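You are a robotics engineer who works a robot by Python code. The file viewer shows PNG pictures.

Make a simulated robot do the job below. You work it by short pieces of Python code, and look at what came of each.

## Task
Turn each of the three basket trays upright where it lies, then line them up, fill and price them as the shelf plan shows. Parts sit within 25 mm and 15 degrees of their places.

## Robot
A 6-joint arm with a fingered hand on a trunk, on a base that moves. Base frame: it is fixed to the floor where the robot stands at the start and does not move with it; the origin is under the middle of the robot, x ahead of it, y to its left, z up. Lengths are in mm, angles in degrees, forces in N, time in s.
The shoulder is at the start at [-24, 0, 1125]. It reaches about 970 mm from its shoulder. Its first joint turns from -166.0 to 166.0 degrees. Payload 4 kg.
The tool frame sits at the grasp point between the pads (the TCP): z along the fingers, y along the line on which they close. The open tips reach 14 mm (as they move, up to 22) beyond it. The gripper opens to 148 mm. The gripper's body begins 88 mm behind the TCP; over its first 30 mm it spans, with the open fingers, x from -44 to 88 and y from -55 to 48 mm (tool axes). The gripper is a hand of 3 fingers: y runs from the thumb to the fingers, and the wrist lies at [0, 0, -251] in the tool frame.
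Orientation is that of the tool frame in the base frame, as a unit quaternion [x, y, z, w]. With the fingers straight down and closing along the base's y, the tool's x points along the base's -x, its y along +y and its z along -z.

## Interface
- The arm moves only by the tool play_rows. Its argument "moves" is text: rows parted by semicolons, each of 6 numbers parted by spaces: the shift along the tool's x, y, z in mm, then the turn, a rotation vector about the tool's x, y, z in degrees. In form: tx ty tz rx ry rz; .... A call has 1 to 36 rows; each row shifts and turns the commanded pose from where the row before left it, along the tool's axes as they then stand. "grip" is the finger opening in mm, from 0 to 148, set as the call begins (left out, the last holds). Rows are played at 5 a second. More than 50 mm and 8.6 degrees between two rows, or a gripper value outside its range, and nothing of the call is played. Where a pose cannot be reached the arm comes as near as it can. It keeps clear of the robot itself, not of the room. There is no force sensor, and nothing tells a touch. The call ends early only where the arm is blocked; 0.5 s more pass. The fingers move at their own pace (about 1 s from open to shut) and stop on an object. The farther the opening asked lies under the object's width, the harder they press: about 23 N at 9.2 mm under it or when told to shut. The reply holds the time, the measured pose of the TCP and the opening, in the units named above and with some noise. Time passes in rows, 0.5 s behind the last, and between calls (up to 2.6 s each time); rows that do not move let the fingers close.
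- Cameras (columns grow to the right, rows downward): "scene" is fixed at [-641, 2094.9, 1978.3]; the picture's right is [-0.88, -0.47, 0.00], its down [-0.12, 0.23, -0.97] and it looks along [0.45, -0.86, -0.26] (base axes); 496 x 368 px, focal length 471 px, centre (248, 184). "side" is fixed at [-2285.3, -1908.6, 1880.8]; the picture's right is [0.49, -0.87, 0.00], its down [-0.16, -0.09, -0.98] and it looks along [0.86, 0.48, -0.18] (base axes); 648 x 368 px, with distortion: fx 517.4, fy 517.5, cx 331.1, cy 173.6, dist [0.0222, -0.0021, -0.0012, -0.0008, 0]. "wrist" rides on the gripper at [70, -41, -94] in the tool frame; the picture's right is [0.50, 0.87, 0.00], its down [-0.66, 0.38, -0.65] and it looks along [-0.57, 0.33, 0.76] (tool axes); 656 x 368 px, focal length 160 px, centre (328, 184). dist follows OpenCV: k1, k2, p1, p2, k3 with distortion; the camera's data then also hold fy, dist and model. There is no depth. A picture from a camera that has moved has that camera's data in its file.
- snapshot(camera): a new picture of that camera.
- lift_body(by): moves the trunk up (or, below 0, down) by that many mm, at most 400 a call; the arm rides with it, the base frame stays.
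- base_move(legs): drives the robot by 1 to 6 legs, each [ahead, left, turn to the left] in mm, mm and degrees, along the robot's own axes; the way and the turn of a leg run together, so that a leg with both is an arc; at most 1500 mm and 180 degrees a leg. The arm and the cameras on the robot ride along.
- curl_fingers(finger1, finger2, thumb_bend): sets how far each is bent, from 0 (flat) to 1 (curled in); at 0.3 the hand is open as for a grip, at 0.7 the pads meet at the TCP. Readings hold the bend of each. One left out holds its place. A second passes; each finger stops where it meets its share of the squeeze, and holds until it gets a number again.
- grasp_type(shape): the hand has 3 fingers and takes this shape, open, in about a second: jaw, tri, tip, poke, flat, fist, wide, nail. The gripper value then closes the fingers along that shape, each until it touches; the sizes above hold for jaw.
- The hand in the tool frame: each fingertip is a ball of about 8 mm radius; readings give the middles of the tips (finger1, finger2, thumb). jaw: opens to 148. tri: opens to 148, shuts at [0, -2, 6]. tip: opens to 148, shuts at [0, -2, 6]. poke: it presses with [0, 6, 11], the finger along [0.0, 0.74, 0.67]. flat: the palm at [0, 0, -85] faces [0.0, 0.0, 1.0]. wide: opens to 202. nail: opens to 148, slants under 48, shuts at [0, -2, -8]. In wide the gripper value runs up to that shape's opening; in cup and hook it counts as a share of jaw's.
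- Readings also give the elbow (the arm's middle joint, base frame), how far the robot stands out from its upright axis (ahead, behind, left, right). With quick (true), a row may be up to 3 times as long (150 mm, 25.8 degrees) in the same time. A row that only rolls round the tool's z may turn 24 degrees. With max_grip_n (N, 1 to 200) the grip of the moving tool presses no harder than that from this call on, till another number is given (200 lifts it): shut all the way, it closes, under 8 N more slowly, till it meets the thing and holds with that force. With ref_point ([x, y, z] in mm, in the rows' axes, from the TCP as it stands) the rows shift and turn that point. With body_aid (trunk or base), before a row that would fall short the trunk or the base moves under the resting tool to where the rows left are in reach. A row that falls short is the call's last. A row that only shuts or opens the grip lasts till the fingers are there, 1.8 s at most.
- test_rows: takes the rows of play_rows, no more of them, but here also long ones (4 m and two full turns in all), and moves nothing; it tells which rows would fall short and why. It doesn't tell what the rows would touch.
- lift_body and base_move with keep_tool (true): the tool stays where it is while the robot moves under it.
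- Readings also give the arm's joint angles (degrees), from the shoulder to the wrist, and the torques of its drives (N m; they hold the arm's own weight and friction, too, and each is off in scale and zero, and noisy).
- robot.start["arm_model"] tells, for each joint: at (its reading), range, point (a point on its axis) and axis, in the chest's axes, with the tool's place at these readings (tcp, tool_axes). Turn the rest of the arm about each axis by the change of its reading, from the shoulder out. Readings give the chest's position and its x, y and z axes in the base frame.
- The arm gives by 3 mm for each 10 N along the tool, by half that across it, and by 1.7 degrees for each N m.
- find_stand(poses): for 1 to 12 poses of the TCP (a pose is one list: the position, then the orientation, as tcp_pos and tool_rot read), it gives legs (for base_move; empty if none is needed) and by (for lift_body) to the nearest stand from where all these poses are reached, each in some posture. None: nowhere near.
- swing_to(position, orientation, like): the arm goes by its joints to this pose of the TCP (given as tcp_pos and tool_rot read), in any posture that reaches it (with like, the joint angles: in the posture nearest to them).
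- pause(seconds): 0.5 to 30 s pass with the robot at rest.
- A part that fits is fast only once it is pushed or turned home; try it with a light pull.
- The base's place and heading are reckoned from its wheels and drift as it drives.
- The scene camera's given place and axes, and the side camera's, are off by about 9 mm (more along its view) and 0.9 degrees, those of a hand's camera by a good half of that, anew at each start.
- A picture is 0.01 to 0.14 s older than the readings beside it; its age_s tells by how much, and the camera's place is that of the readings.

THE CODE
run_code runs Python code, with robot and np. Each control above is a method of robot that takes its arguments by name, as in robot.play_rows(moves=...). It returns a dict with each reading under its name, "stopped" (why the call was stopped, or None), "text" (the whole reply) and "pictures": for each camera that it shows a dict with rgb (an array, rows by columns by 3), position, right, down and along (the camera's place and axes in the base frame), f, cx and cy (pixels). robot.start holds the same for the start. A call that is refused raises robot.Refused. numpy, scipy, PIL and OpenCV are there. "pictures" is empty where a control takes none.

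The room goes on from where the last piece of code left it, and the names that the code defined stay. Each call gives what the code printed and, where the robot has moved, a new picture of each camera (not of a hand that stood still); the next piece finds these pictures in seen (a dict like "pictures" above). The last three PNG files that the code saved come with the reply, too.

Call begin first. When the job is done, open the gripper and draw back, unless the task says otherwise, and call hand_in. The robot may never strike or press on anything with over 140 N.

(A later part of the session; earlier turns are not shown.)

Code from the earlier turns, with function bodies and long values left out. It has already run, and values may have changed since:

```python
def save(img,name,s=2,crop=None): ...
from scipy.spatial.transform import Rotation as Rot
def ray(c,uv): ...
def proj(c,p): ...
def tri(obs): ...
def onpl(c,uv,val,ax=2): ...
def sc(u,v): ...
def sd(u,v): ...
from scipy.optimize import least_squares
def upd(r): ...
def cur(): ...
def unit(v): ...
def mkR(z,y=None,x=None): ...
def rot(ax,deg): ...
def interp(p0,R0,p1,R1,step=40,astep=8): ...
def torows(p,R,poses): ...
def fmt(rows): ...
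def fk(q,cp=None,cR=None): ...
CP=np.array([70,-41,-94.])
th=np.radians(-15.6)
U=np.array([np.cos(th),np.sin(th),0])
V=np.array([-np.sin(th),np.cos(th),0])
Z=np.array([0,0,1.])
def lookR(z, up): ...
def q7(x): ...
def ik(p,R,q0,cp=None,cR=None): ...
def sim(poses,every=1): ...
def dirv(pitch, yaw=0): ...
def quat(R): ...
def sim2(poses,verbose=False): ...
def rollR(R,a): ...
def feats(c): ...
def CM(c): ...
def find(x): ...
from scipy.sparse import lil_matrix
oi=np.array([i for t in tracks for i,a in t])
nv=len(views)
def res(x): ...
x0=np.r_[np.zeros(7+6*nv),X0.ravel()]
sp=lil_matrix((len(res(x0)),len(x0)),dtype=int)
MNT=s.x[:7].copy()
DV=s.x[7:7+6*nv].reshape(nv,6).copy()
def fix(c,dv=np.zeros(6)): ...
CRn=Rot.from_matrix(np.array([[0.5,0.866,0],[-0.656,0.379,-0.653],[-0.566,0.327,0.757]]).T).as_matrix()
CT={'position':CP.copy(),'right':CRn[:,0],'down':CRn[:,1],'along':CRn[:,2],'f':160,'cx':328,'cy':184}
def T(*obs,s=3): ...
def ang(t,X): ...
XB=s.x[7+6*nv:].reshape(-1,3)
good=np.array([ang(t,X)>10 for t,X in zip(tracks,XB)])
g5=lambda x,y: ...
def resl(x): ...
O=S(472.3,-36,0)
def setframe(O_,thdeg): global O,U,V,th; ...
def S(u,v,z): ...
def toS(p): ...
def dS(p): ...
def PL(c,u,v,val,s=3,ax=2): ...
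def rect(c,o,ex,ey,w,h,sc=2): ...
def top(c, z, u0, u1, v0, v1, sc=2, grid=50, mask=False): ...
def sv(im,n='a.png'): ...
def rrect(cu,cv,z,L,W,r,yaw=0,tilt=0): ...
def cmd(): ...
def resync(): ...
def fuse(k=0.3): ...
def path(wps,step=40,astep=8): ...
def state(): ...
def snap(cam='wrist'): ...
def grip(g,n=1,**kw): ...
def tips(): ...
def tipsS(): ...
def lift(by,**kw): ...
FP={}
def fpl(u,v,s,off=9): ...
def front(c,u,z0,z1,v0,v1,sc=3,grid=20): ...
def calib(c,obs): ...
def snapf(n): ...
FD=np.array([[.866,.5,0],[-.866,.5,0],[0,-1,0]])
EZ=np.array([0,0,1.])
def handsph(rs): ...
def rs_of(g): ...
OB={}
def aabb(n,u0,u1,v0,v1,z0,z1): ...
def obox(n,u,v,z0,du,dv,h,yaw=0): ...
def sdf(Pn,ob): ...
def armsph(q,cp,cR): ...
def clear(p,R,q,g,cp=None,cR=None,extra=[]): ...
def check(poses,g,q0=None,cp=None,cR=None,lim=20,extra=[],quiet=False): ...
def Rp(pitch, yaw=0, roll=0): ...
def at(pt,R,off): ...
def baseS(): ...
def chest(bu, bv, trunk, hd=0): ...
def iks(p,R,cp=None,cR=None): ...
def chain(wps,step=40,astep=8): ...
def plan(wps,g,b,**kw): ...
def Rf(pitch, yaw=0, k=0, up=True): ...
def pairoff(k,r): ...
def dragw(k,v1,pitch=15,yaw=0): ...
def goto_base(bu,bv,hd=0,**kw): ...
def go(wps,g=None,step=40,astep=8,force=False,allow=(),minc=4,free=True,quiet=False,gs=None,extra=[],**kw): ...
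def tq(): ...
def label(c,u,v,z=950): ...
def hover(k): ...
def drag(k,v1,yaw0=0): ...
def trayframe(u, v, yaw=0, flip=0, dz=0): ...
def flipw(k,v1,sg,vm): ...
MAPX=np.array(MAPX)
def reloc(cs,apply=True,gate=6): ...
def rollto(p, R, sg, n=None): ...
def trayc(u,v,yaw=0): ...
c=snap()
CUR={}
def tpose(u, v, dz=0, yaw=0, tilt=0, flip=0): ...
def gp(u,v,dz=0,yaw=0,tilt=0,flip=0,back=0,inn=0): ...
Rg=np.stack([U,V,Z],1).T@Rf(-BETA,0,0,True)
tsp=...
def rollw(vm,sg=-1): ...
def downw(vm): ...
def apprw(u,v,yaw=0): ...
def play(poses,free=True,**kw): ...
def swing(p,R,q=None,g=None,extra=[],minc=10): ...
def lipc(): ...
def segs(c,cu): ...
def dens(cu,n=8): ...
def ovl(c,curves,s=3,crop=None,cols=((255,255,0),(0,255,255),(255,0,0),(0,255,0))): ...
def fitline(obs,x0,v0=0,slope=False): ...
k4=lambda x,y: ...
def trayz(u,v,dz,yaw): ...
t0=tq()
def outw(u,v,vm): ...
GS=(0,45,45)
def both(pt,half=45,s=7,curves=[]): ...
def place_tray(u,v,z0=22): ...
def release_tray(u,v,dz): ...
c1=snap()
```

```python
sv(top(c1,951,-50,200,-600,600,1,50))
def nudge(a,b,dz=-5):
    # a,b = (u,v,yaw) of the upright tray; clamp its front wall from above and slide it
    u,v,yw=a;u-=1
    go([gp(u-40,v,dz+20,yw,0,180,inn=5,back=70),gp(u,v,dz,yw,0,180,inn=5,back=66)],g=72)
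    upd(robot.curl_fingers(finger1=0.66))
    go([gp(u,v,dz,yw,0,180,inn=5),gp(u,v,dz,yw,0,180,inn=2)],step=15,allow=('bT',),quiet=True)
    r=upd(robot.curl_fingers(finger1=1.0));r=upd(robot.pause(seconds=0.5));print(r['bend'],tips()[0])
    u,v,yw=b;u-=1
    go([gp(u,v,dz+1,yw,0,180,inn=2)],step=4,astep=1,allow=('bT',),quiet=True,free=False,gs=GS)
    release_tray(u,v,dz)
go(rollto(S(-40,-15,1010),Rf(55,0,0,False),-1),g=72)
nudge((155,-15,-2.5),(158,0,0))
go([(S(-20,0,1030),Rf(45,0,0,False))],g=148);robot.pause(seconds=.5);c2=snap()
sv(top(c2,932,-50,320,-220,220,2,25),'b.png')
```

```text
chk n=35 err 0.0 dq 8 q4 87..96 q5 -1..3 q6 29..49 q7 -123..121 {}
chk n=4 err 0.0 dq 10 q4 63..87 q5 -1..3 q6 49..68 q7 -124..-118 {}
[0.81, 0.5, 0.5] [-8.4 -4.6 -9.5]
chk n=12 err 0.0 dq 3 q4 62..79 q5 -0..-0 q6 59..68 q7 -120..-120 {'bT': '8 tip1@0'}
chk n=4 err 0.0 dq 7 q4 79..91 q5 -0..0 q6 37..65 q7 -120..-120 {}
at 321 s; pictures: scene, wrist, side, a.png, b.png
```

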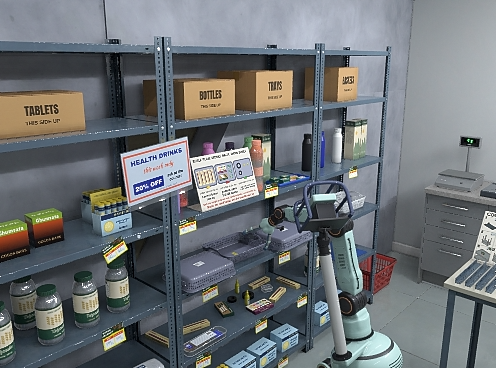

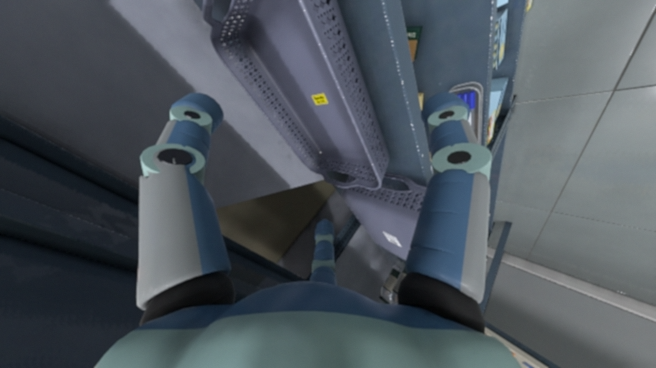

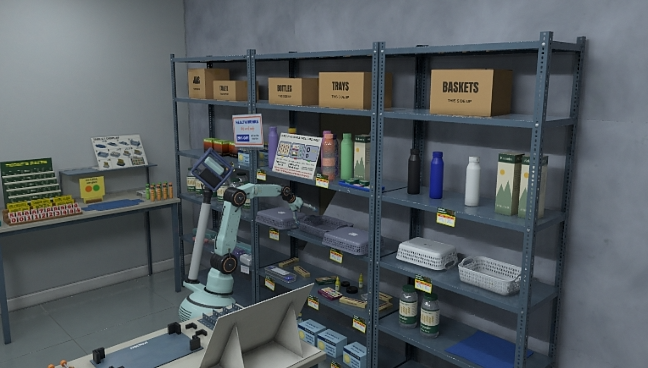

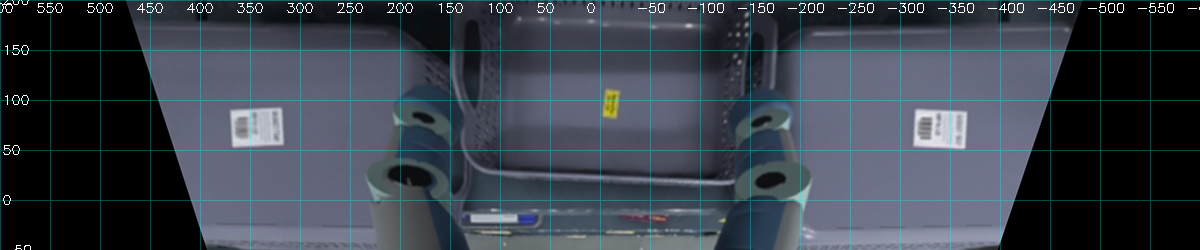

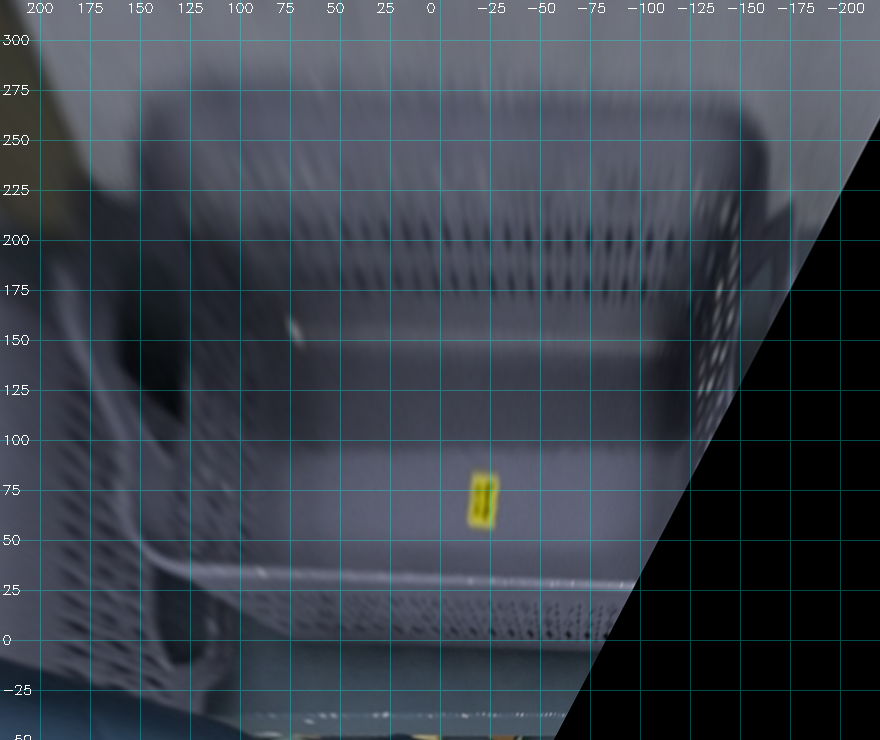

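```python
def ballc(cen,r,cam):
    d=cen-cam['position'];n=unit(d);a=unit(np.cross(n,[0.3,0.2,1]));b=np.cross(n,a)
    return np.array([cen+r*(a*np.cos(t)+b*np.sin(t)) for t in np.linspace(0,2*np.pi,25)])
def tipov(img,tp,crop,s=6):
    c=dict(CT);c['rgb']=img;return ovl(c,[ballc(np.array(t,float),8,c) for t in tp],s,crop,cols=((255,255,0),))
f1=lambda r,z:unit(FD[0])*r+z*EZ
row1=[tipov(CUR[b]['rgb'],[f1(r,z),unit(FD[1])*81+6*EZ],(265,130,375,260)) for b,r,z in ((0.75,-1.5,-1),(0.9,-18.5,-27.3),(1.0,-20,-44.8))]
row2=[tipov(FP[g]['rgb'],[unit(d)*r+6*EZ for d in FD],cr) for g,r,cr in ((40,27.5,(265,115,375,245)),(148,82,(160,80,270,210)),(148,82,(390,80,500,210)))]
sv(np.vstack([np.hstack(row1),np.hstack(row2)]))
```

```text
at 321 s; pictures: a.png
```

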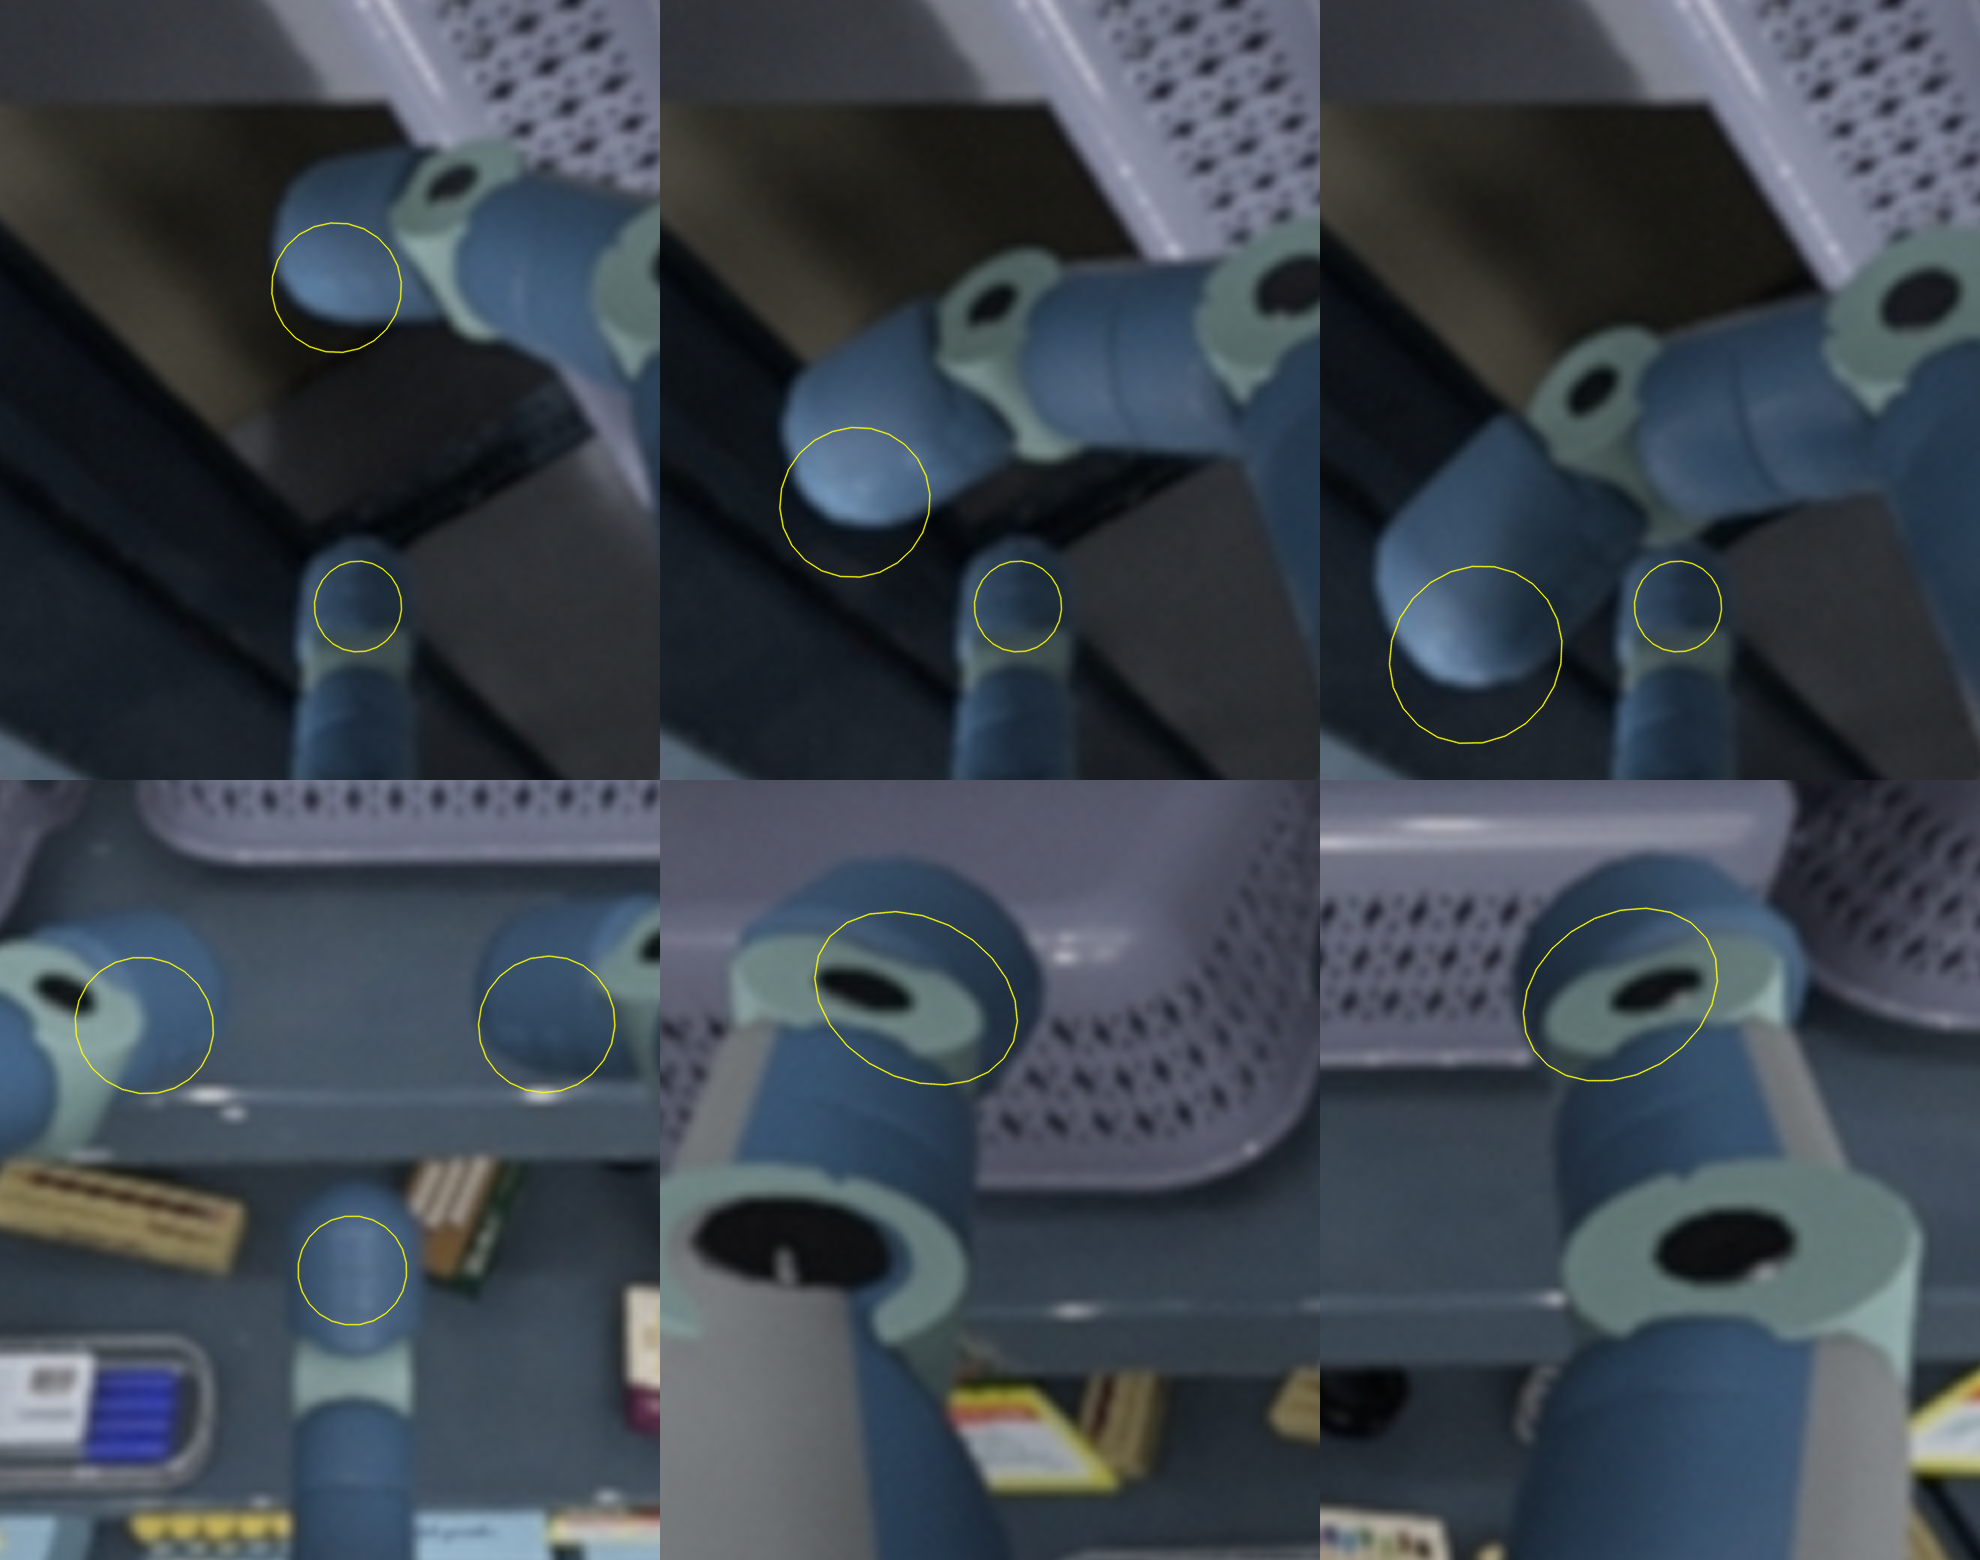

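```python
f2=lambda r:unit(FD[1])*r+6*EZ;f3=lambda r:unit(FD[2])*r+6*EZ
TO=[(f1(-1.5,-1),(265+351/6,130+247/6)),(f1(-18.5,-27.3),(265+210/6,130+440/6)),(f1(-20,-44.8),(265+157/6,130+585/6)),(f2(81),(265+355/6,130+587/6)),
(f3(27.3),(265+143/6,115+211/6)),(f1(28,6),(265+554/6,115+199/6)),(f2(27),(265+355/6,115+465/6))]
def tipres(m):
    Rr=CRn@Rot.from_rotvec(np.radians(m[3:6])).as_matrix();Pp=CP+CRn@m[:3];out=[]
    for X,uv in TO:
        d=Rr.T@(X-Pp);out+=list(np.array([328,184])+(160+m[6])*d[:2]/d[2]-uv)
    return np.array(out)
def res2(x): return np.r_[res(x),tipres(x[:7])/1.0]
from scipy.sparse import vstack as svs
sp2=lil_matrix((2*len(TO),len(x0)),dtype=int);sp2[:,:7]=1
sB=least_squares(res2,np.r_[MNT,DV.ravel(),XB.ravel()],jac_sparsity=svs([sp,sp2]),loss='soft_l1',x_scale='jac',max_nfev=200)
print(np.round(sB.x[:7],2).tolist(),CP+CRn@sB.x[:3],tipres(sB.x[:7]),np.median(np.abs(sB.fun[:2*len(oi)]))*.4)
XB2=sB.x[7+6*nv:].reshape(-1,3);dX=(XB2-XB)[good];print(np.median(dS(dX),0))
for z0,z1 in ((450,600),(840,1000),(1200,1300)):
    m=(XB[good][:,2]>z0)&(XB[good][:,2]<z1);print(z0,np.median(dS(dX[m]),0))
```

```text
[3.64, 10.76, 1.96, -0.02, 0.1, 0.17, 0.14] [ 63.7 -33.1 -99.5] [-1.6  0.3 -0.8  1.7  2.1  0.6  0.9 -2.3  2.4 -0.1 -1.   1.3  0.1 -2.1] 0.10191088898523049
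[-6.6  0.8  2. ]
450 [-6.6  0.7  2.1]
840 [-7.   0.9  0.5]
1200 [-4.8  1.5  0.7]
at 321 s; pictures: none, as the robot has not moved
```

```python
MNT=sB.x[:7].copy()
CT={'position':CP.copy(),'right':CRn[:,0],'down':CRn[:,1],'along':CRn[:,2],'f':160,'cx':328,'cy':184};fix(CT)
setframe(O-6.7*U+0.8*V,np.degrees(th))
MAPX[:,2]+=np.where(MAPX[:,2]<700,2,0.5)
ZL,ZT,ZU=485.5,865.5,1245.5
for n,z in (('bL',ZL),('bT',ZT),('bU',ZU)): aabb(n,0,380,-1750,1750,z-32,z)
go(rollto(S(-20,0,1030),lookR(dirv(40,0),Z),1));robot.pause(seconds=.5);c1=snap()
go([(S(-130,0,980),lookR(dirv(48,0),Z))]);robot.pause(seconds=.5);c2=snap()
reloc([c1],False);reloc([c2],False)
sv(np.vstack([top(c1,951.5,-50,200,-480,480,2,50),top(c1,932.5,-50,310,-480,480,2,25)]))
```

```text
chk n=35 err 0.0 dq 7 q4 91..97 q5 -0..0 q6 28..37 q7 -120..121 {}
chk n=4 err 0.0 dq 5 q4 97..115 q5 -0..-0 q6 28..31 q7 121..121 {}
few 0
reloc n 63 inl 43 [3.23, -1.26, -0.22, -1.03]
at 331 s; pictures: scene, wrist, side, a.png
```

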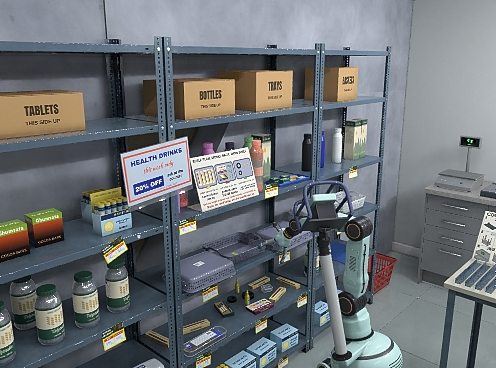

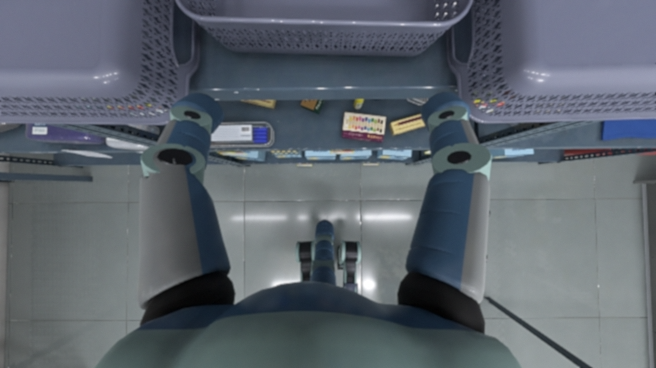

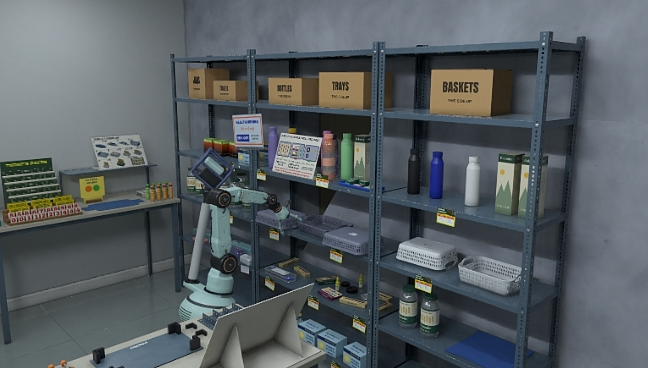

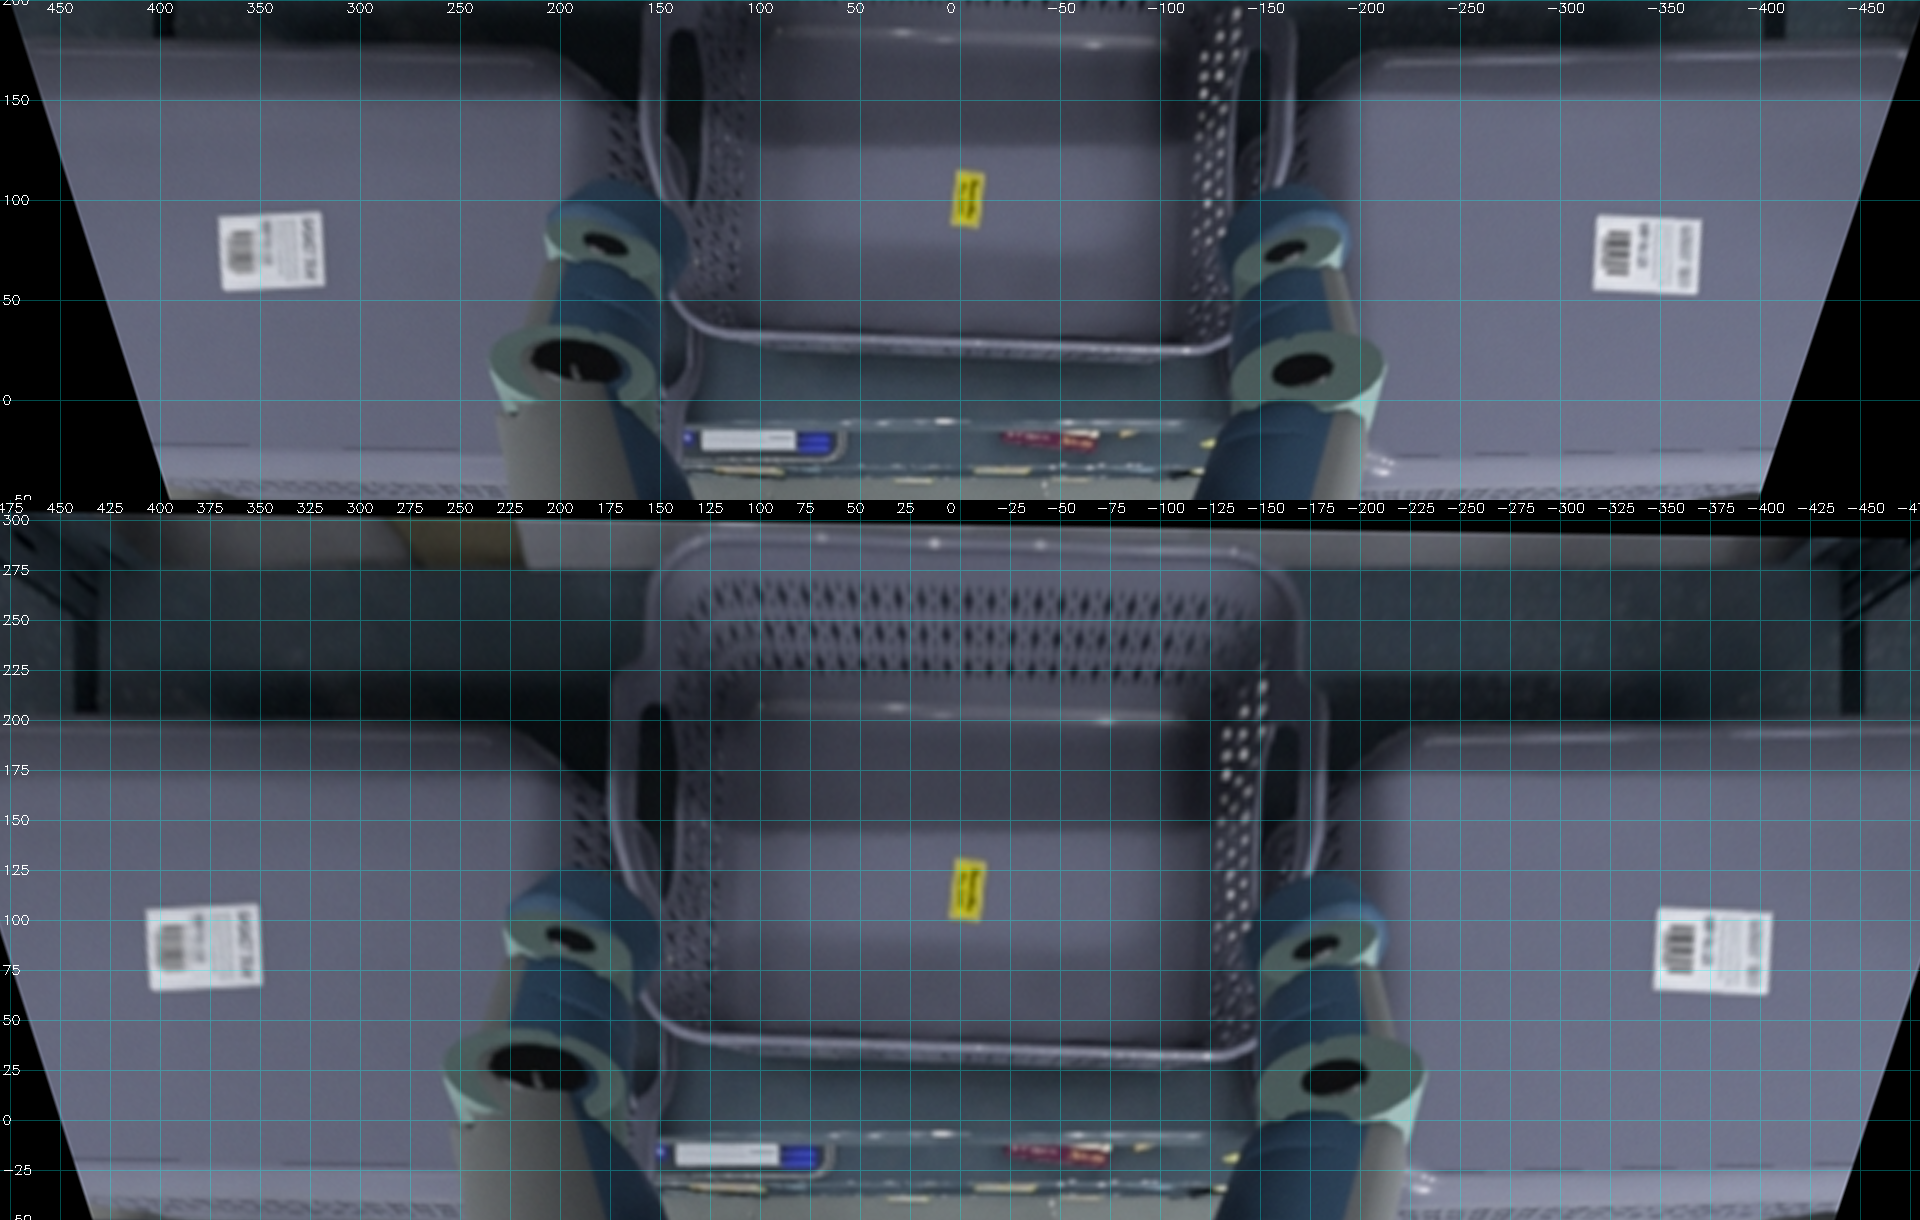

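```python
setframe(O+2*U-2*V,np.degrees(th)-0.1)
TR={1:[73,349],2:[160,-2],3:[72,-346]}
obox('tray1',73,349,ZT+18,257,332,68,-1.7);obox('tray2',160,-2,ZT,257,334,86,-2);OB.pop('tray3',None)
RIM=np.array([-121.5,0,-24.]);pg=RIM-Rg@(-unit(FD[0])*20-38*EZ)
tsp=[(Rg.T@(np.array(x,float)-pg),2,'held') for x in [(a,b,-22) for a in (-127,0,127) for b in (-163,0,163)]+[(a,b,41) for a in (-110,0,110) for b in (-146,0,146)]+[(0,-163,-41),(0,163,-41)]]
u,v=TR[3]
for bu in (-775,-785,-795):
    print(bu);plan(apprw(u,v),(45,45,45),(bu,-170,0))
plan([gp(u,v),gp(u,v,70)]+outw(u,v,-170)+rollw(-170),GS,(-785,-170,0),extra=tsp)
```

```text
-775
no ik
-785
chk n=7 err 0.7 dq 18 q4 41..94 q5 -11..-2 q6 -115..-105 q7 72..74 {}
-795
chk n=7 err 0.0 dq 20 q4 34..92 q5 -10..-2 q6 -114..-101 q7 72..74 {}
chk n=44 err 0.0 dq 14 q4 43..131 q5 -59..0 q6 -106..-30 q7 -120..121 {'bT': '-0 held@0', 'tray2': '11 held@0'}
at 331 s; pictures: none, as the robot has not moved
```

```python
obox('tray3',72,-346,ZT+18,257,332,68,0.5)
goto_base(-792,-170)
swing(S(-260,-170,1080),Rf(0,0,0,True))
def under(u,v,yw):
    go([(S(-200,v,900),Rf(-10,0,0,True))],g=72);robot.pause(seconds=.5);c1=snap()
    go([apprw(u,v,yw)[0]])
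    go([gp(u-6,v,0,yw,5,back=64,inn=5)],step=20,astep=5);robot.pause(seconds=.5);c3=snap();state()
    reloc([c1],False)
    sv(np.hstack([ovl(c,trayz(u,v,0,yw)+lipc(),3,(130,0,430,280)) for c in (c1,c3)]))
    return c1,c3
c1,c3=under(u,v,0.5)
```

```text
base [-799.1 -172.6    0. ]
swing to [ -0.8 -22.5 130.    0.8 -31.6  59.1] clear (np.float64(199.0105278780465), 'tray3', 'tip1')
t 335.4 tcpS [-259.8 -170.  1079.2] z [1.0, -0.0, -0.0] y [-0.0, -0.87, 0.5] gap 147.1 q [ -1.2 -22.4 129.8   1.8 -31.3  58.3] trunk -2.0
chk n=7 err 0.0 dq 10 q4 125..133 q5 -24..2 q6 -80..-31 q7 58..76 {}
chk n=5 err 0.0 dq 10 q4 91..125 q5 -25..-11 q6 -113..-80 q7 72..76 {}
chk n=4 err 0.0 dq 15 q4 47..92 q5 -10..-3 q6 -114..-109 q7 72..74 {'tray3': '15 tip2@3'}
t 340.5 tcpS [ -71.9 -347.6  865.6] z [0.42, 0.01, 0.91] y [-0.44, -0.87, 0.21] gap 71.4 q [  14.4   71.8   47.3   -3.1 -108.8   74. ] trunk -2.0
reloc n 24 inl 6 [1.69, 0.53, -0.12, -1.39]
at 341 s; pictures: scene, wrist, side, a.png
```

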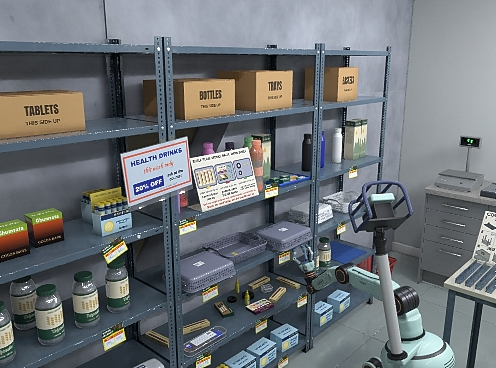

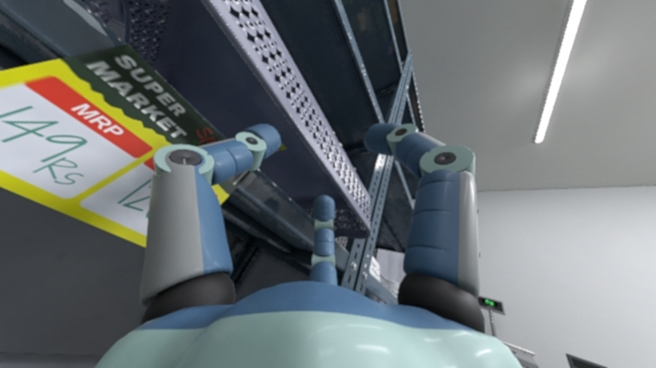

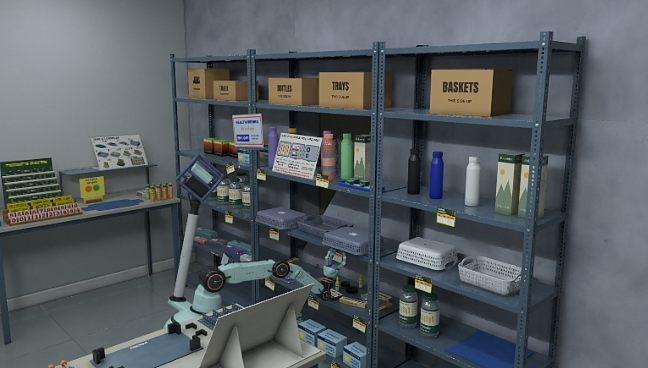

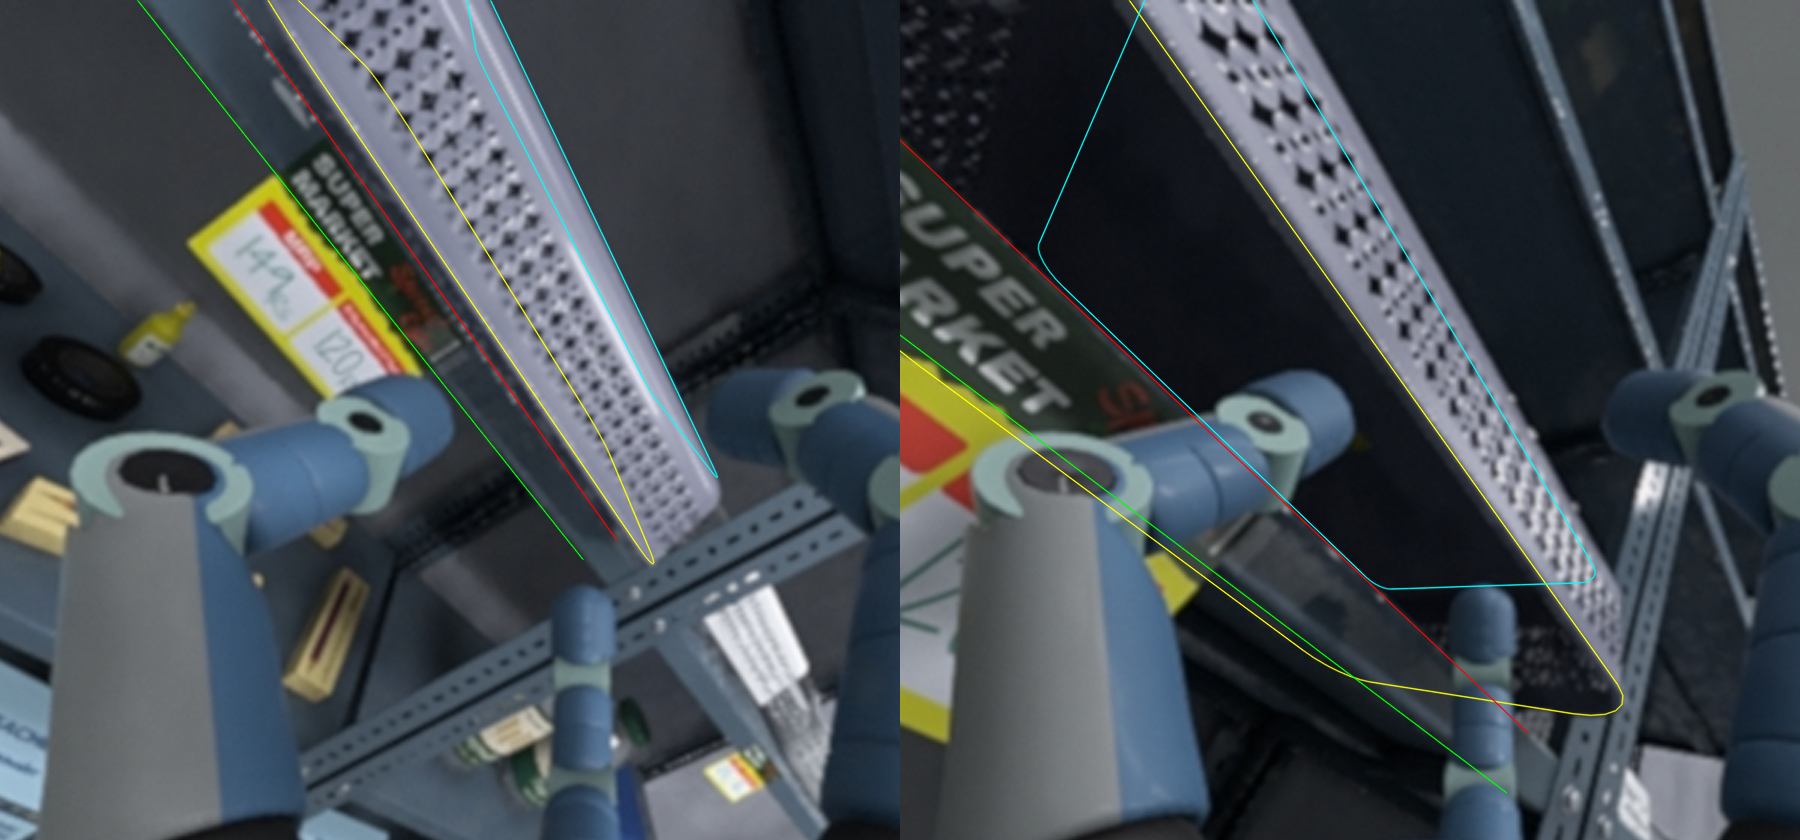

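```python
def clamp_under(k,yw):
    u,v=TR[k];OB.pop('tray%d'%k,None)
    go([gp(u,v,0,yw,3,back=52,inn=5),gp(u,v,0,yw,back=25,inn=5),gp(u,v,2,yw,inn=4),gp(u,v,4,yw,inn=1)],step=10,astep=3);t0=tq()
    r=upd(robot.curl_fingers(finger1=1.0));r=upd(robot.pause(seconds=1.0));print(r['bend'],tips(),tq()-t0)
    c8=snap()
    go([gp(u,v,25,yw,inn=1),gp(u,v,75,0,inn=1)],step=8,quiet=True,extra=tsp,allow=('bT',),gs=GS);r=upd(robot.pause(seconds=1));print(r['bend'],tips(),tq()-t0)
    c9=snap()
    save(np.hstack([c['rgb'][:300,100:430] for c in (c8,c9)]),'a.png',2);sv(both(S(0,v,950),45,6),'b.png')
clamp_under(3,0.5)
```

```text
chk n=9 err 0.0 dq 5 q4 29..47 q5 -3..-2 q6 -109..-100 q7 74..74 {}
[0.85, 0.5, 0.37] [[ -7.9  -5.6 -19.5]
 [-39.8  19.7   6. ]
 [ -0.3 -44.6   6.3]] [ 0.1  2.4  0.  -0.1  0.4 -0. ]
[0.85, 0.49, 0.34] [[ -7.9  -5.6 -19.5]
 [-42.8  18.8   6.3]
 [ -0.1 -46.3   5.3]] [ 0.3 -1.1 -1.2  0.1 -0.3  0. ]
at 349 s; pictures: scene, wrist, side, a.png, b.png
```

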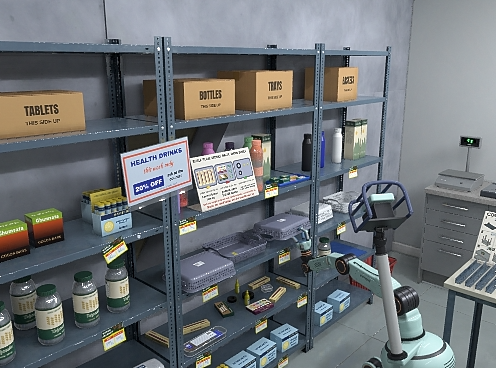

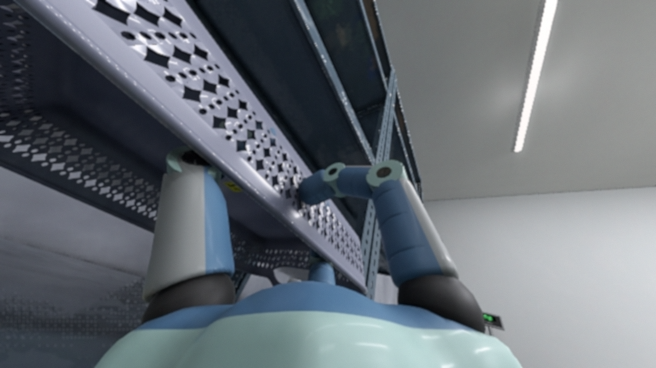

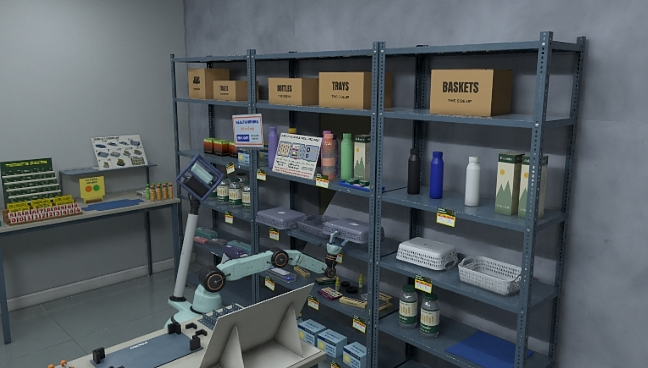

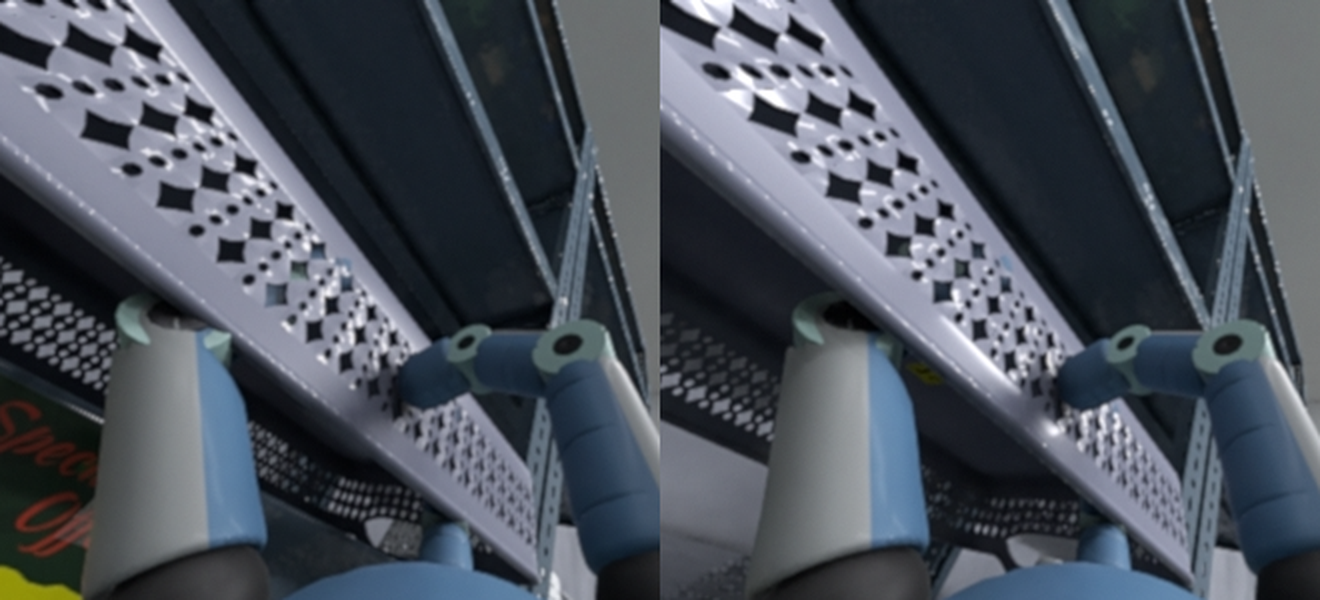

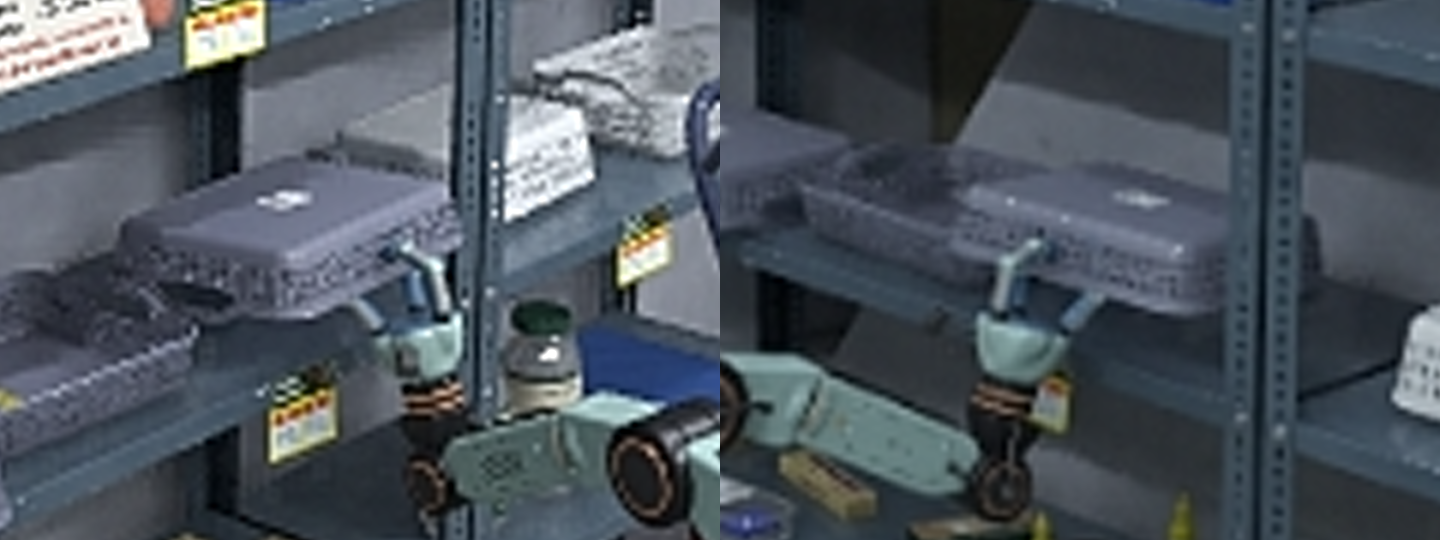

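```python
def turn(k):
    u,v=TR[k];vm=baseS()[1]
    go(outw(u,v,vm),step=20,astep=4,extra=tsp,gs=GS,quiet=True)
    go(rollw(vm),astep=5,extra=tsp,gs=GS,quiet=True);print(tips()[0])
    go([(S(-270,vm,1065),Rf(11,0,0,False))],astep=4,extra=tsp,gs=GS,quiet=True)
    swing(S(-285,vm,1045),Rf(30,0,0,False),extra=tsp)
    go([(S(-300,vm,980),Rf(66,0,0,False))],astep=4,extra=tsp,gs=GS,quiet=True);r=upd(robot.pause(seconds=.5));print(tips())
turn(3)
goto_base(-620,-230)
go([gp(-20,-347,60,2.3,0,180)],step=25,astep=4,extra=tsp,gs=GS);robot.pause(seconds=.5)
c=snap();sv(ovl(c,[rrect(-20,-352,992,332,257,40),rrect(160,-2,932,332,257,40,-2)],2));sv(both(S(0,-347,950),45,7,[rrect(-20,-352,992,332,257,40)]),'b.png')
```

```text
[ -9.4  -5.  -20.8]
swing to [  -0.2  -25.4  116.9    0.1   14.4 -120.2] clear (np.float64(90.03085932239756), 'tagUR', 'held')
t 366.3 tcpS [-285.  -172.5 1044.7] z [0.86, -0.0, -0.5] y [-0.25, 0.87, -0.43] gap 35.0 q [  -0.3  -25.3  116.8    0.1   14.7 -120.2] trunk -2.0
[[ -9.1  -3.8 -20.3]
 [-41.7  20.6   6.8]
 [ -0.6 -45.7   6. ]]
base [-618.3 -229.8   -0.3]
chk n=6 err 0.0 dq 5 q4 96..98 q5 -0..15 q6 57..60 q7 -148..-120 {'tray2': '-9 held@3'}
Traceback (most recent call last):
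  File "code78", line 11, in <module>
    go([gp(-20,-347,60,2.3,0,180)],step=25,astep=4,extra=tsp,gs=GS);robot.pause(seconds=.5)
    ~~^^^^^^^^^^^^^^^^^^^^^^^^^^^^^^^^^^^^^^^^^^^^^^^^^^^^^^^^^^^^^
  File "code32", line 13, in go
    if (not ok or bad) and not force: raise RuntimeError('path refused %s'%bad)
                                      ^^^^^^^^^^^^^^^^^^^^^^^^^^^^^^^^^^^^^^^^^
RuntimeError: path refused {'tray2': (np.float64(-9.34104973632654), 'held', 3)}
at 371 s; pictures: scene, wrist, side
```

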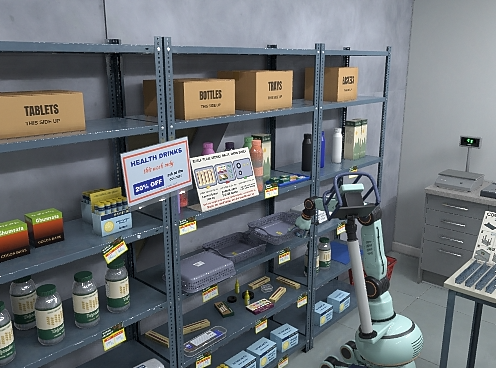

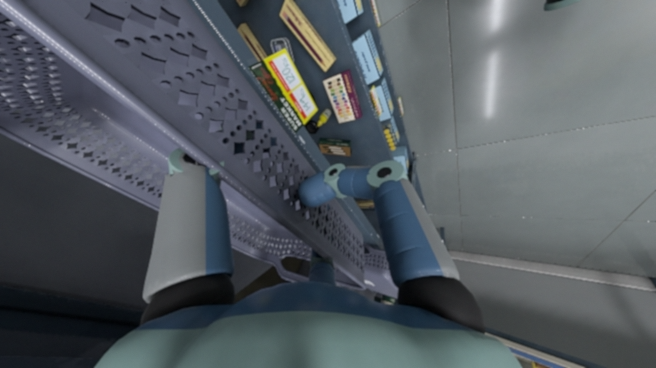

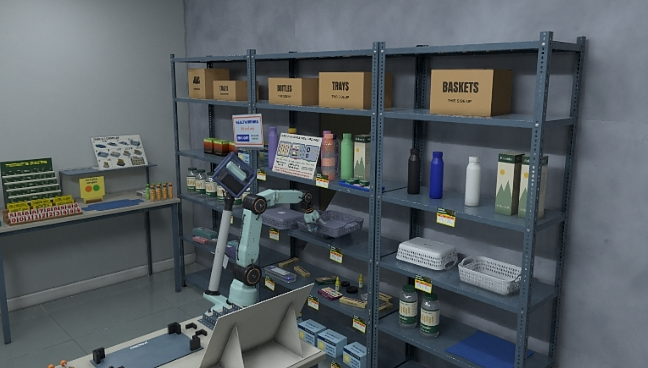

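```python
go([gp(-10,-347,95,2.3,0,180),gp(20,-347,50,2.3,0,180)],step=25,astep=4,extra=tsp,gs=GS);robot.pause(seconds=.5)
c=snap();cv_=[rrect(20,-352,982,332,257,40),rrect(160,-2,932,332,257,40,-2)];sv(ovl(c,cv_,2));sv(both(S(0,-347,950),45,7,cv_),'b.png')
```

```text
chk n=8 err 0.0 dq 6 q4 90..96 q5 -0..14 q6 57..66 q7 -147..-120 {'tray2': '13 held@3'}
at 374 s; pictures: scene, wrist, side, a.png, b.png
```

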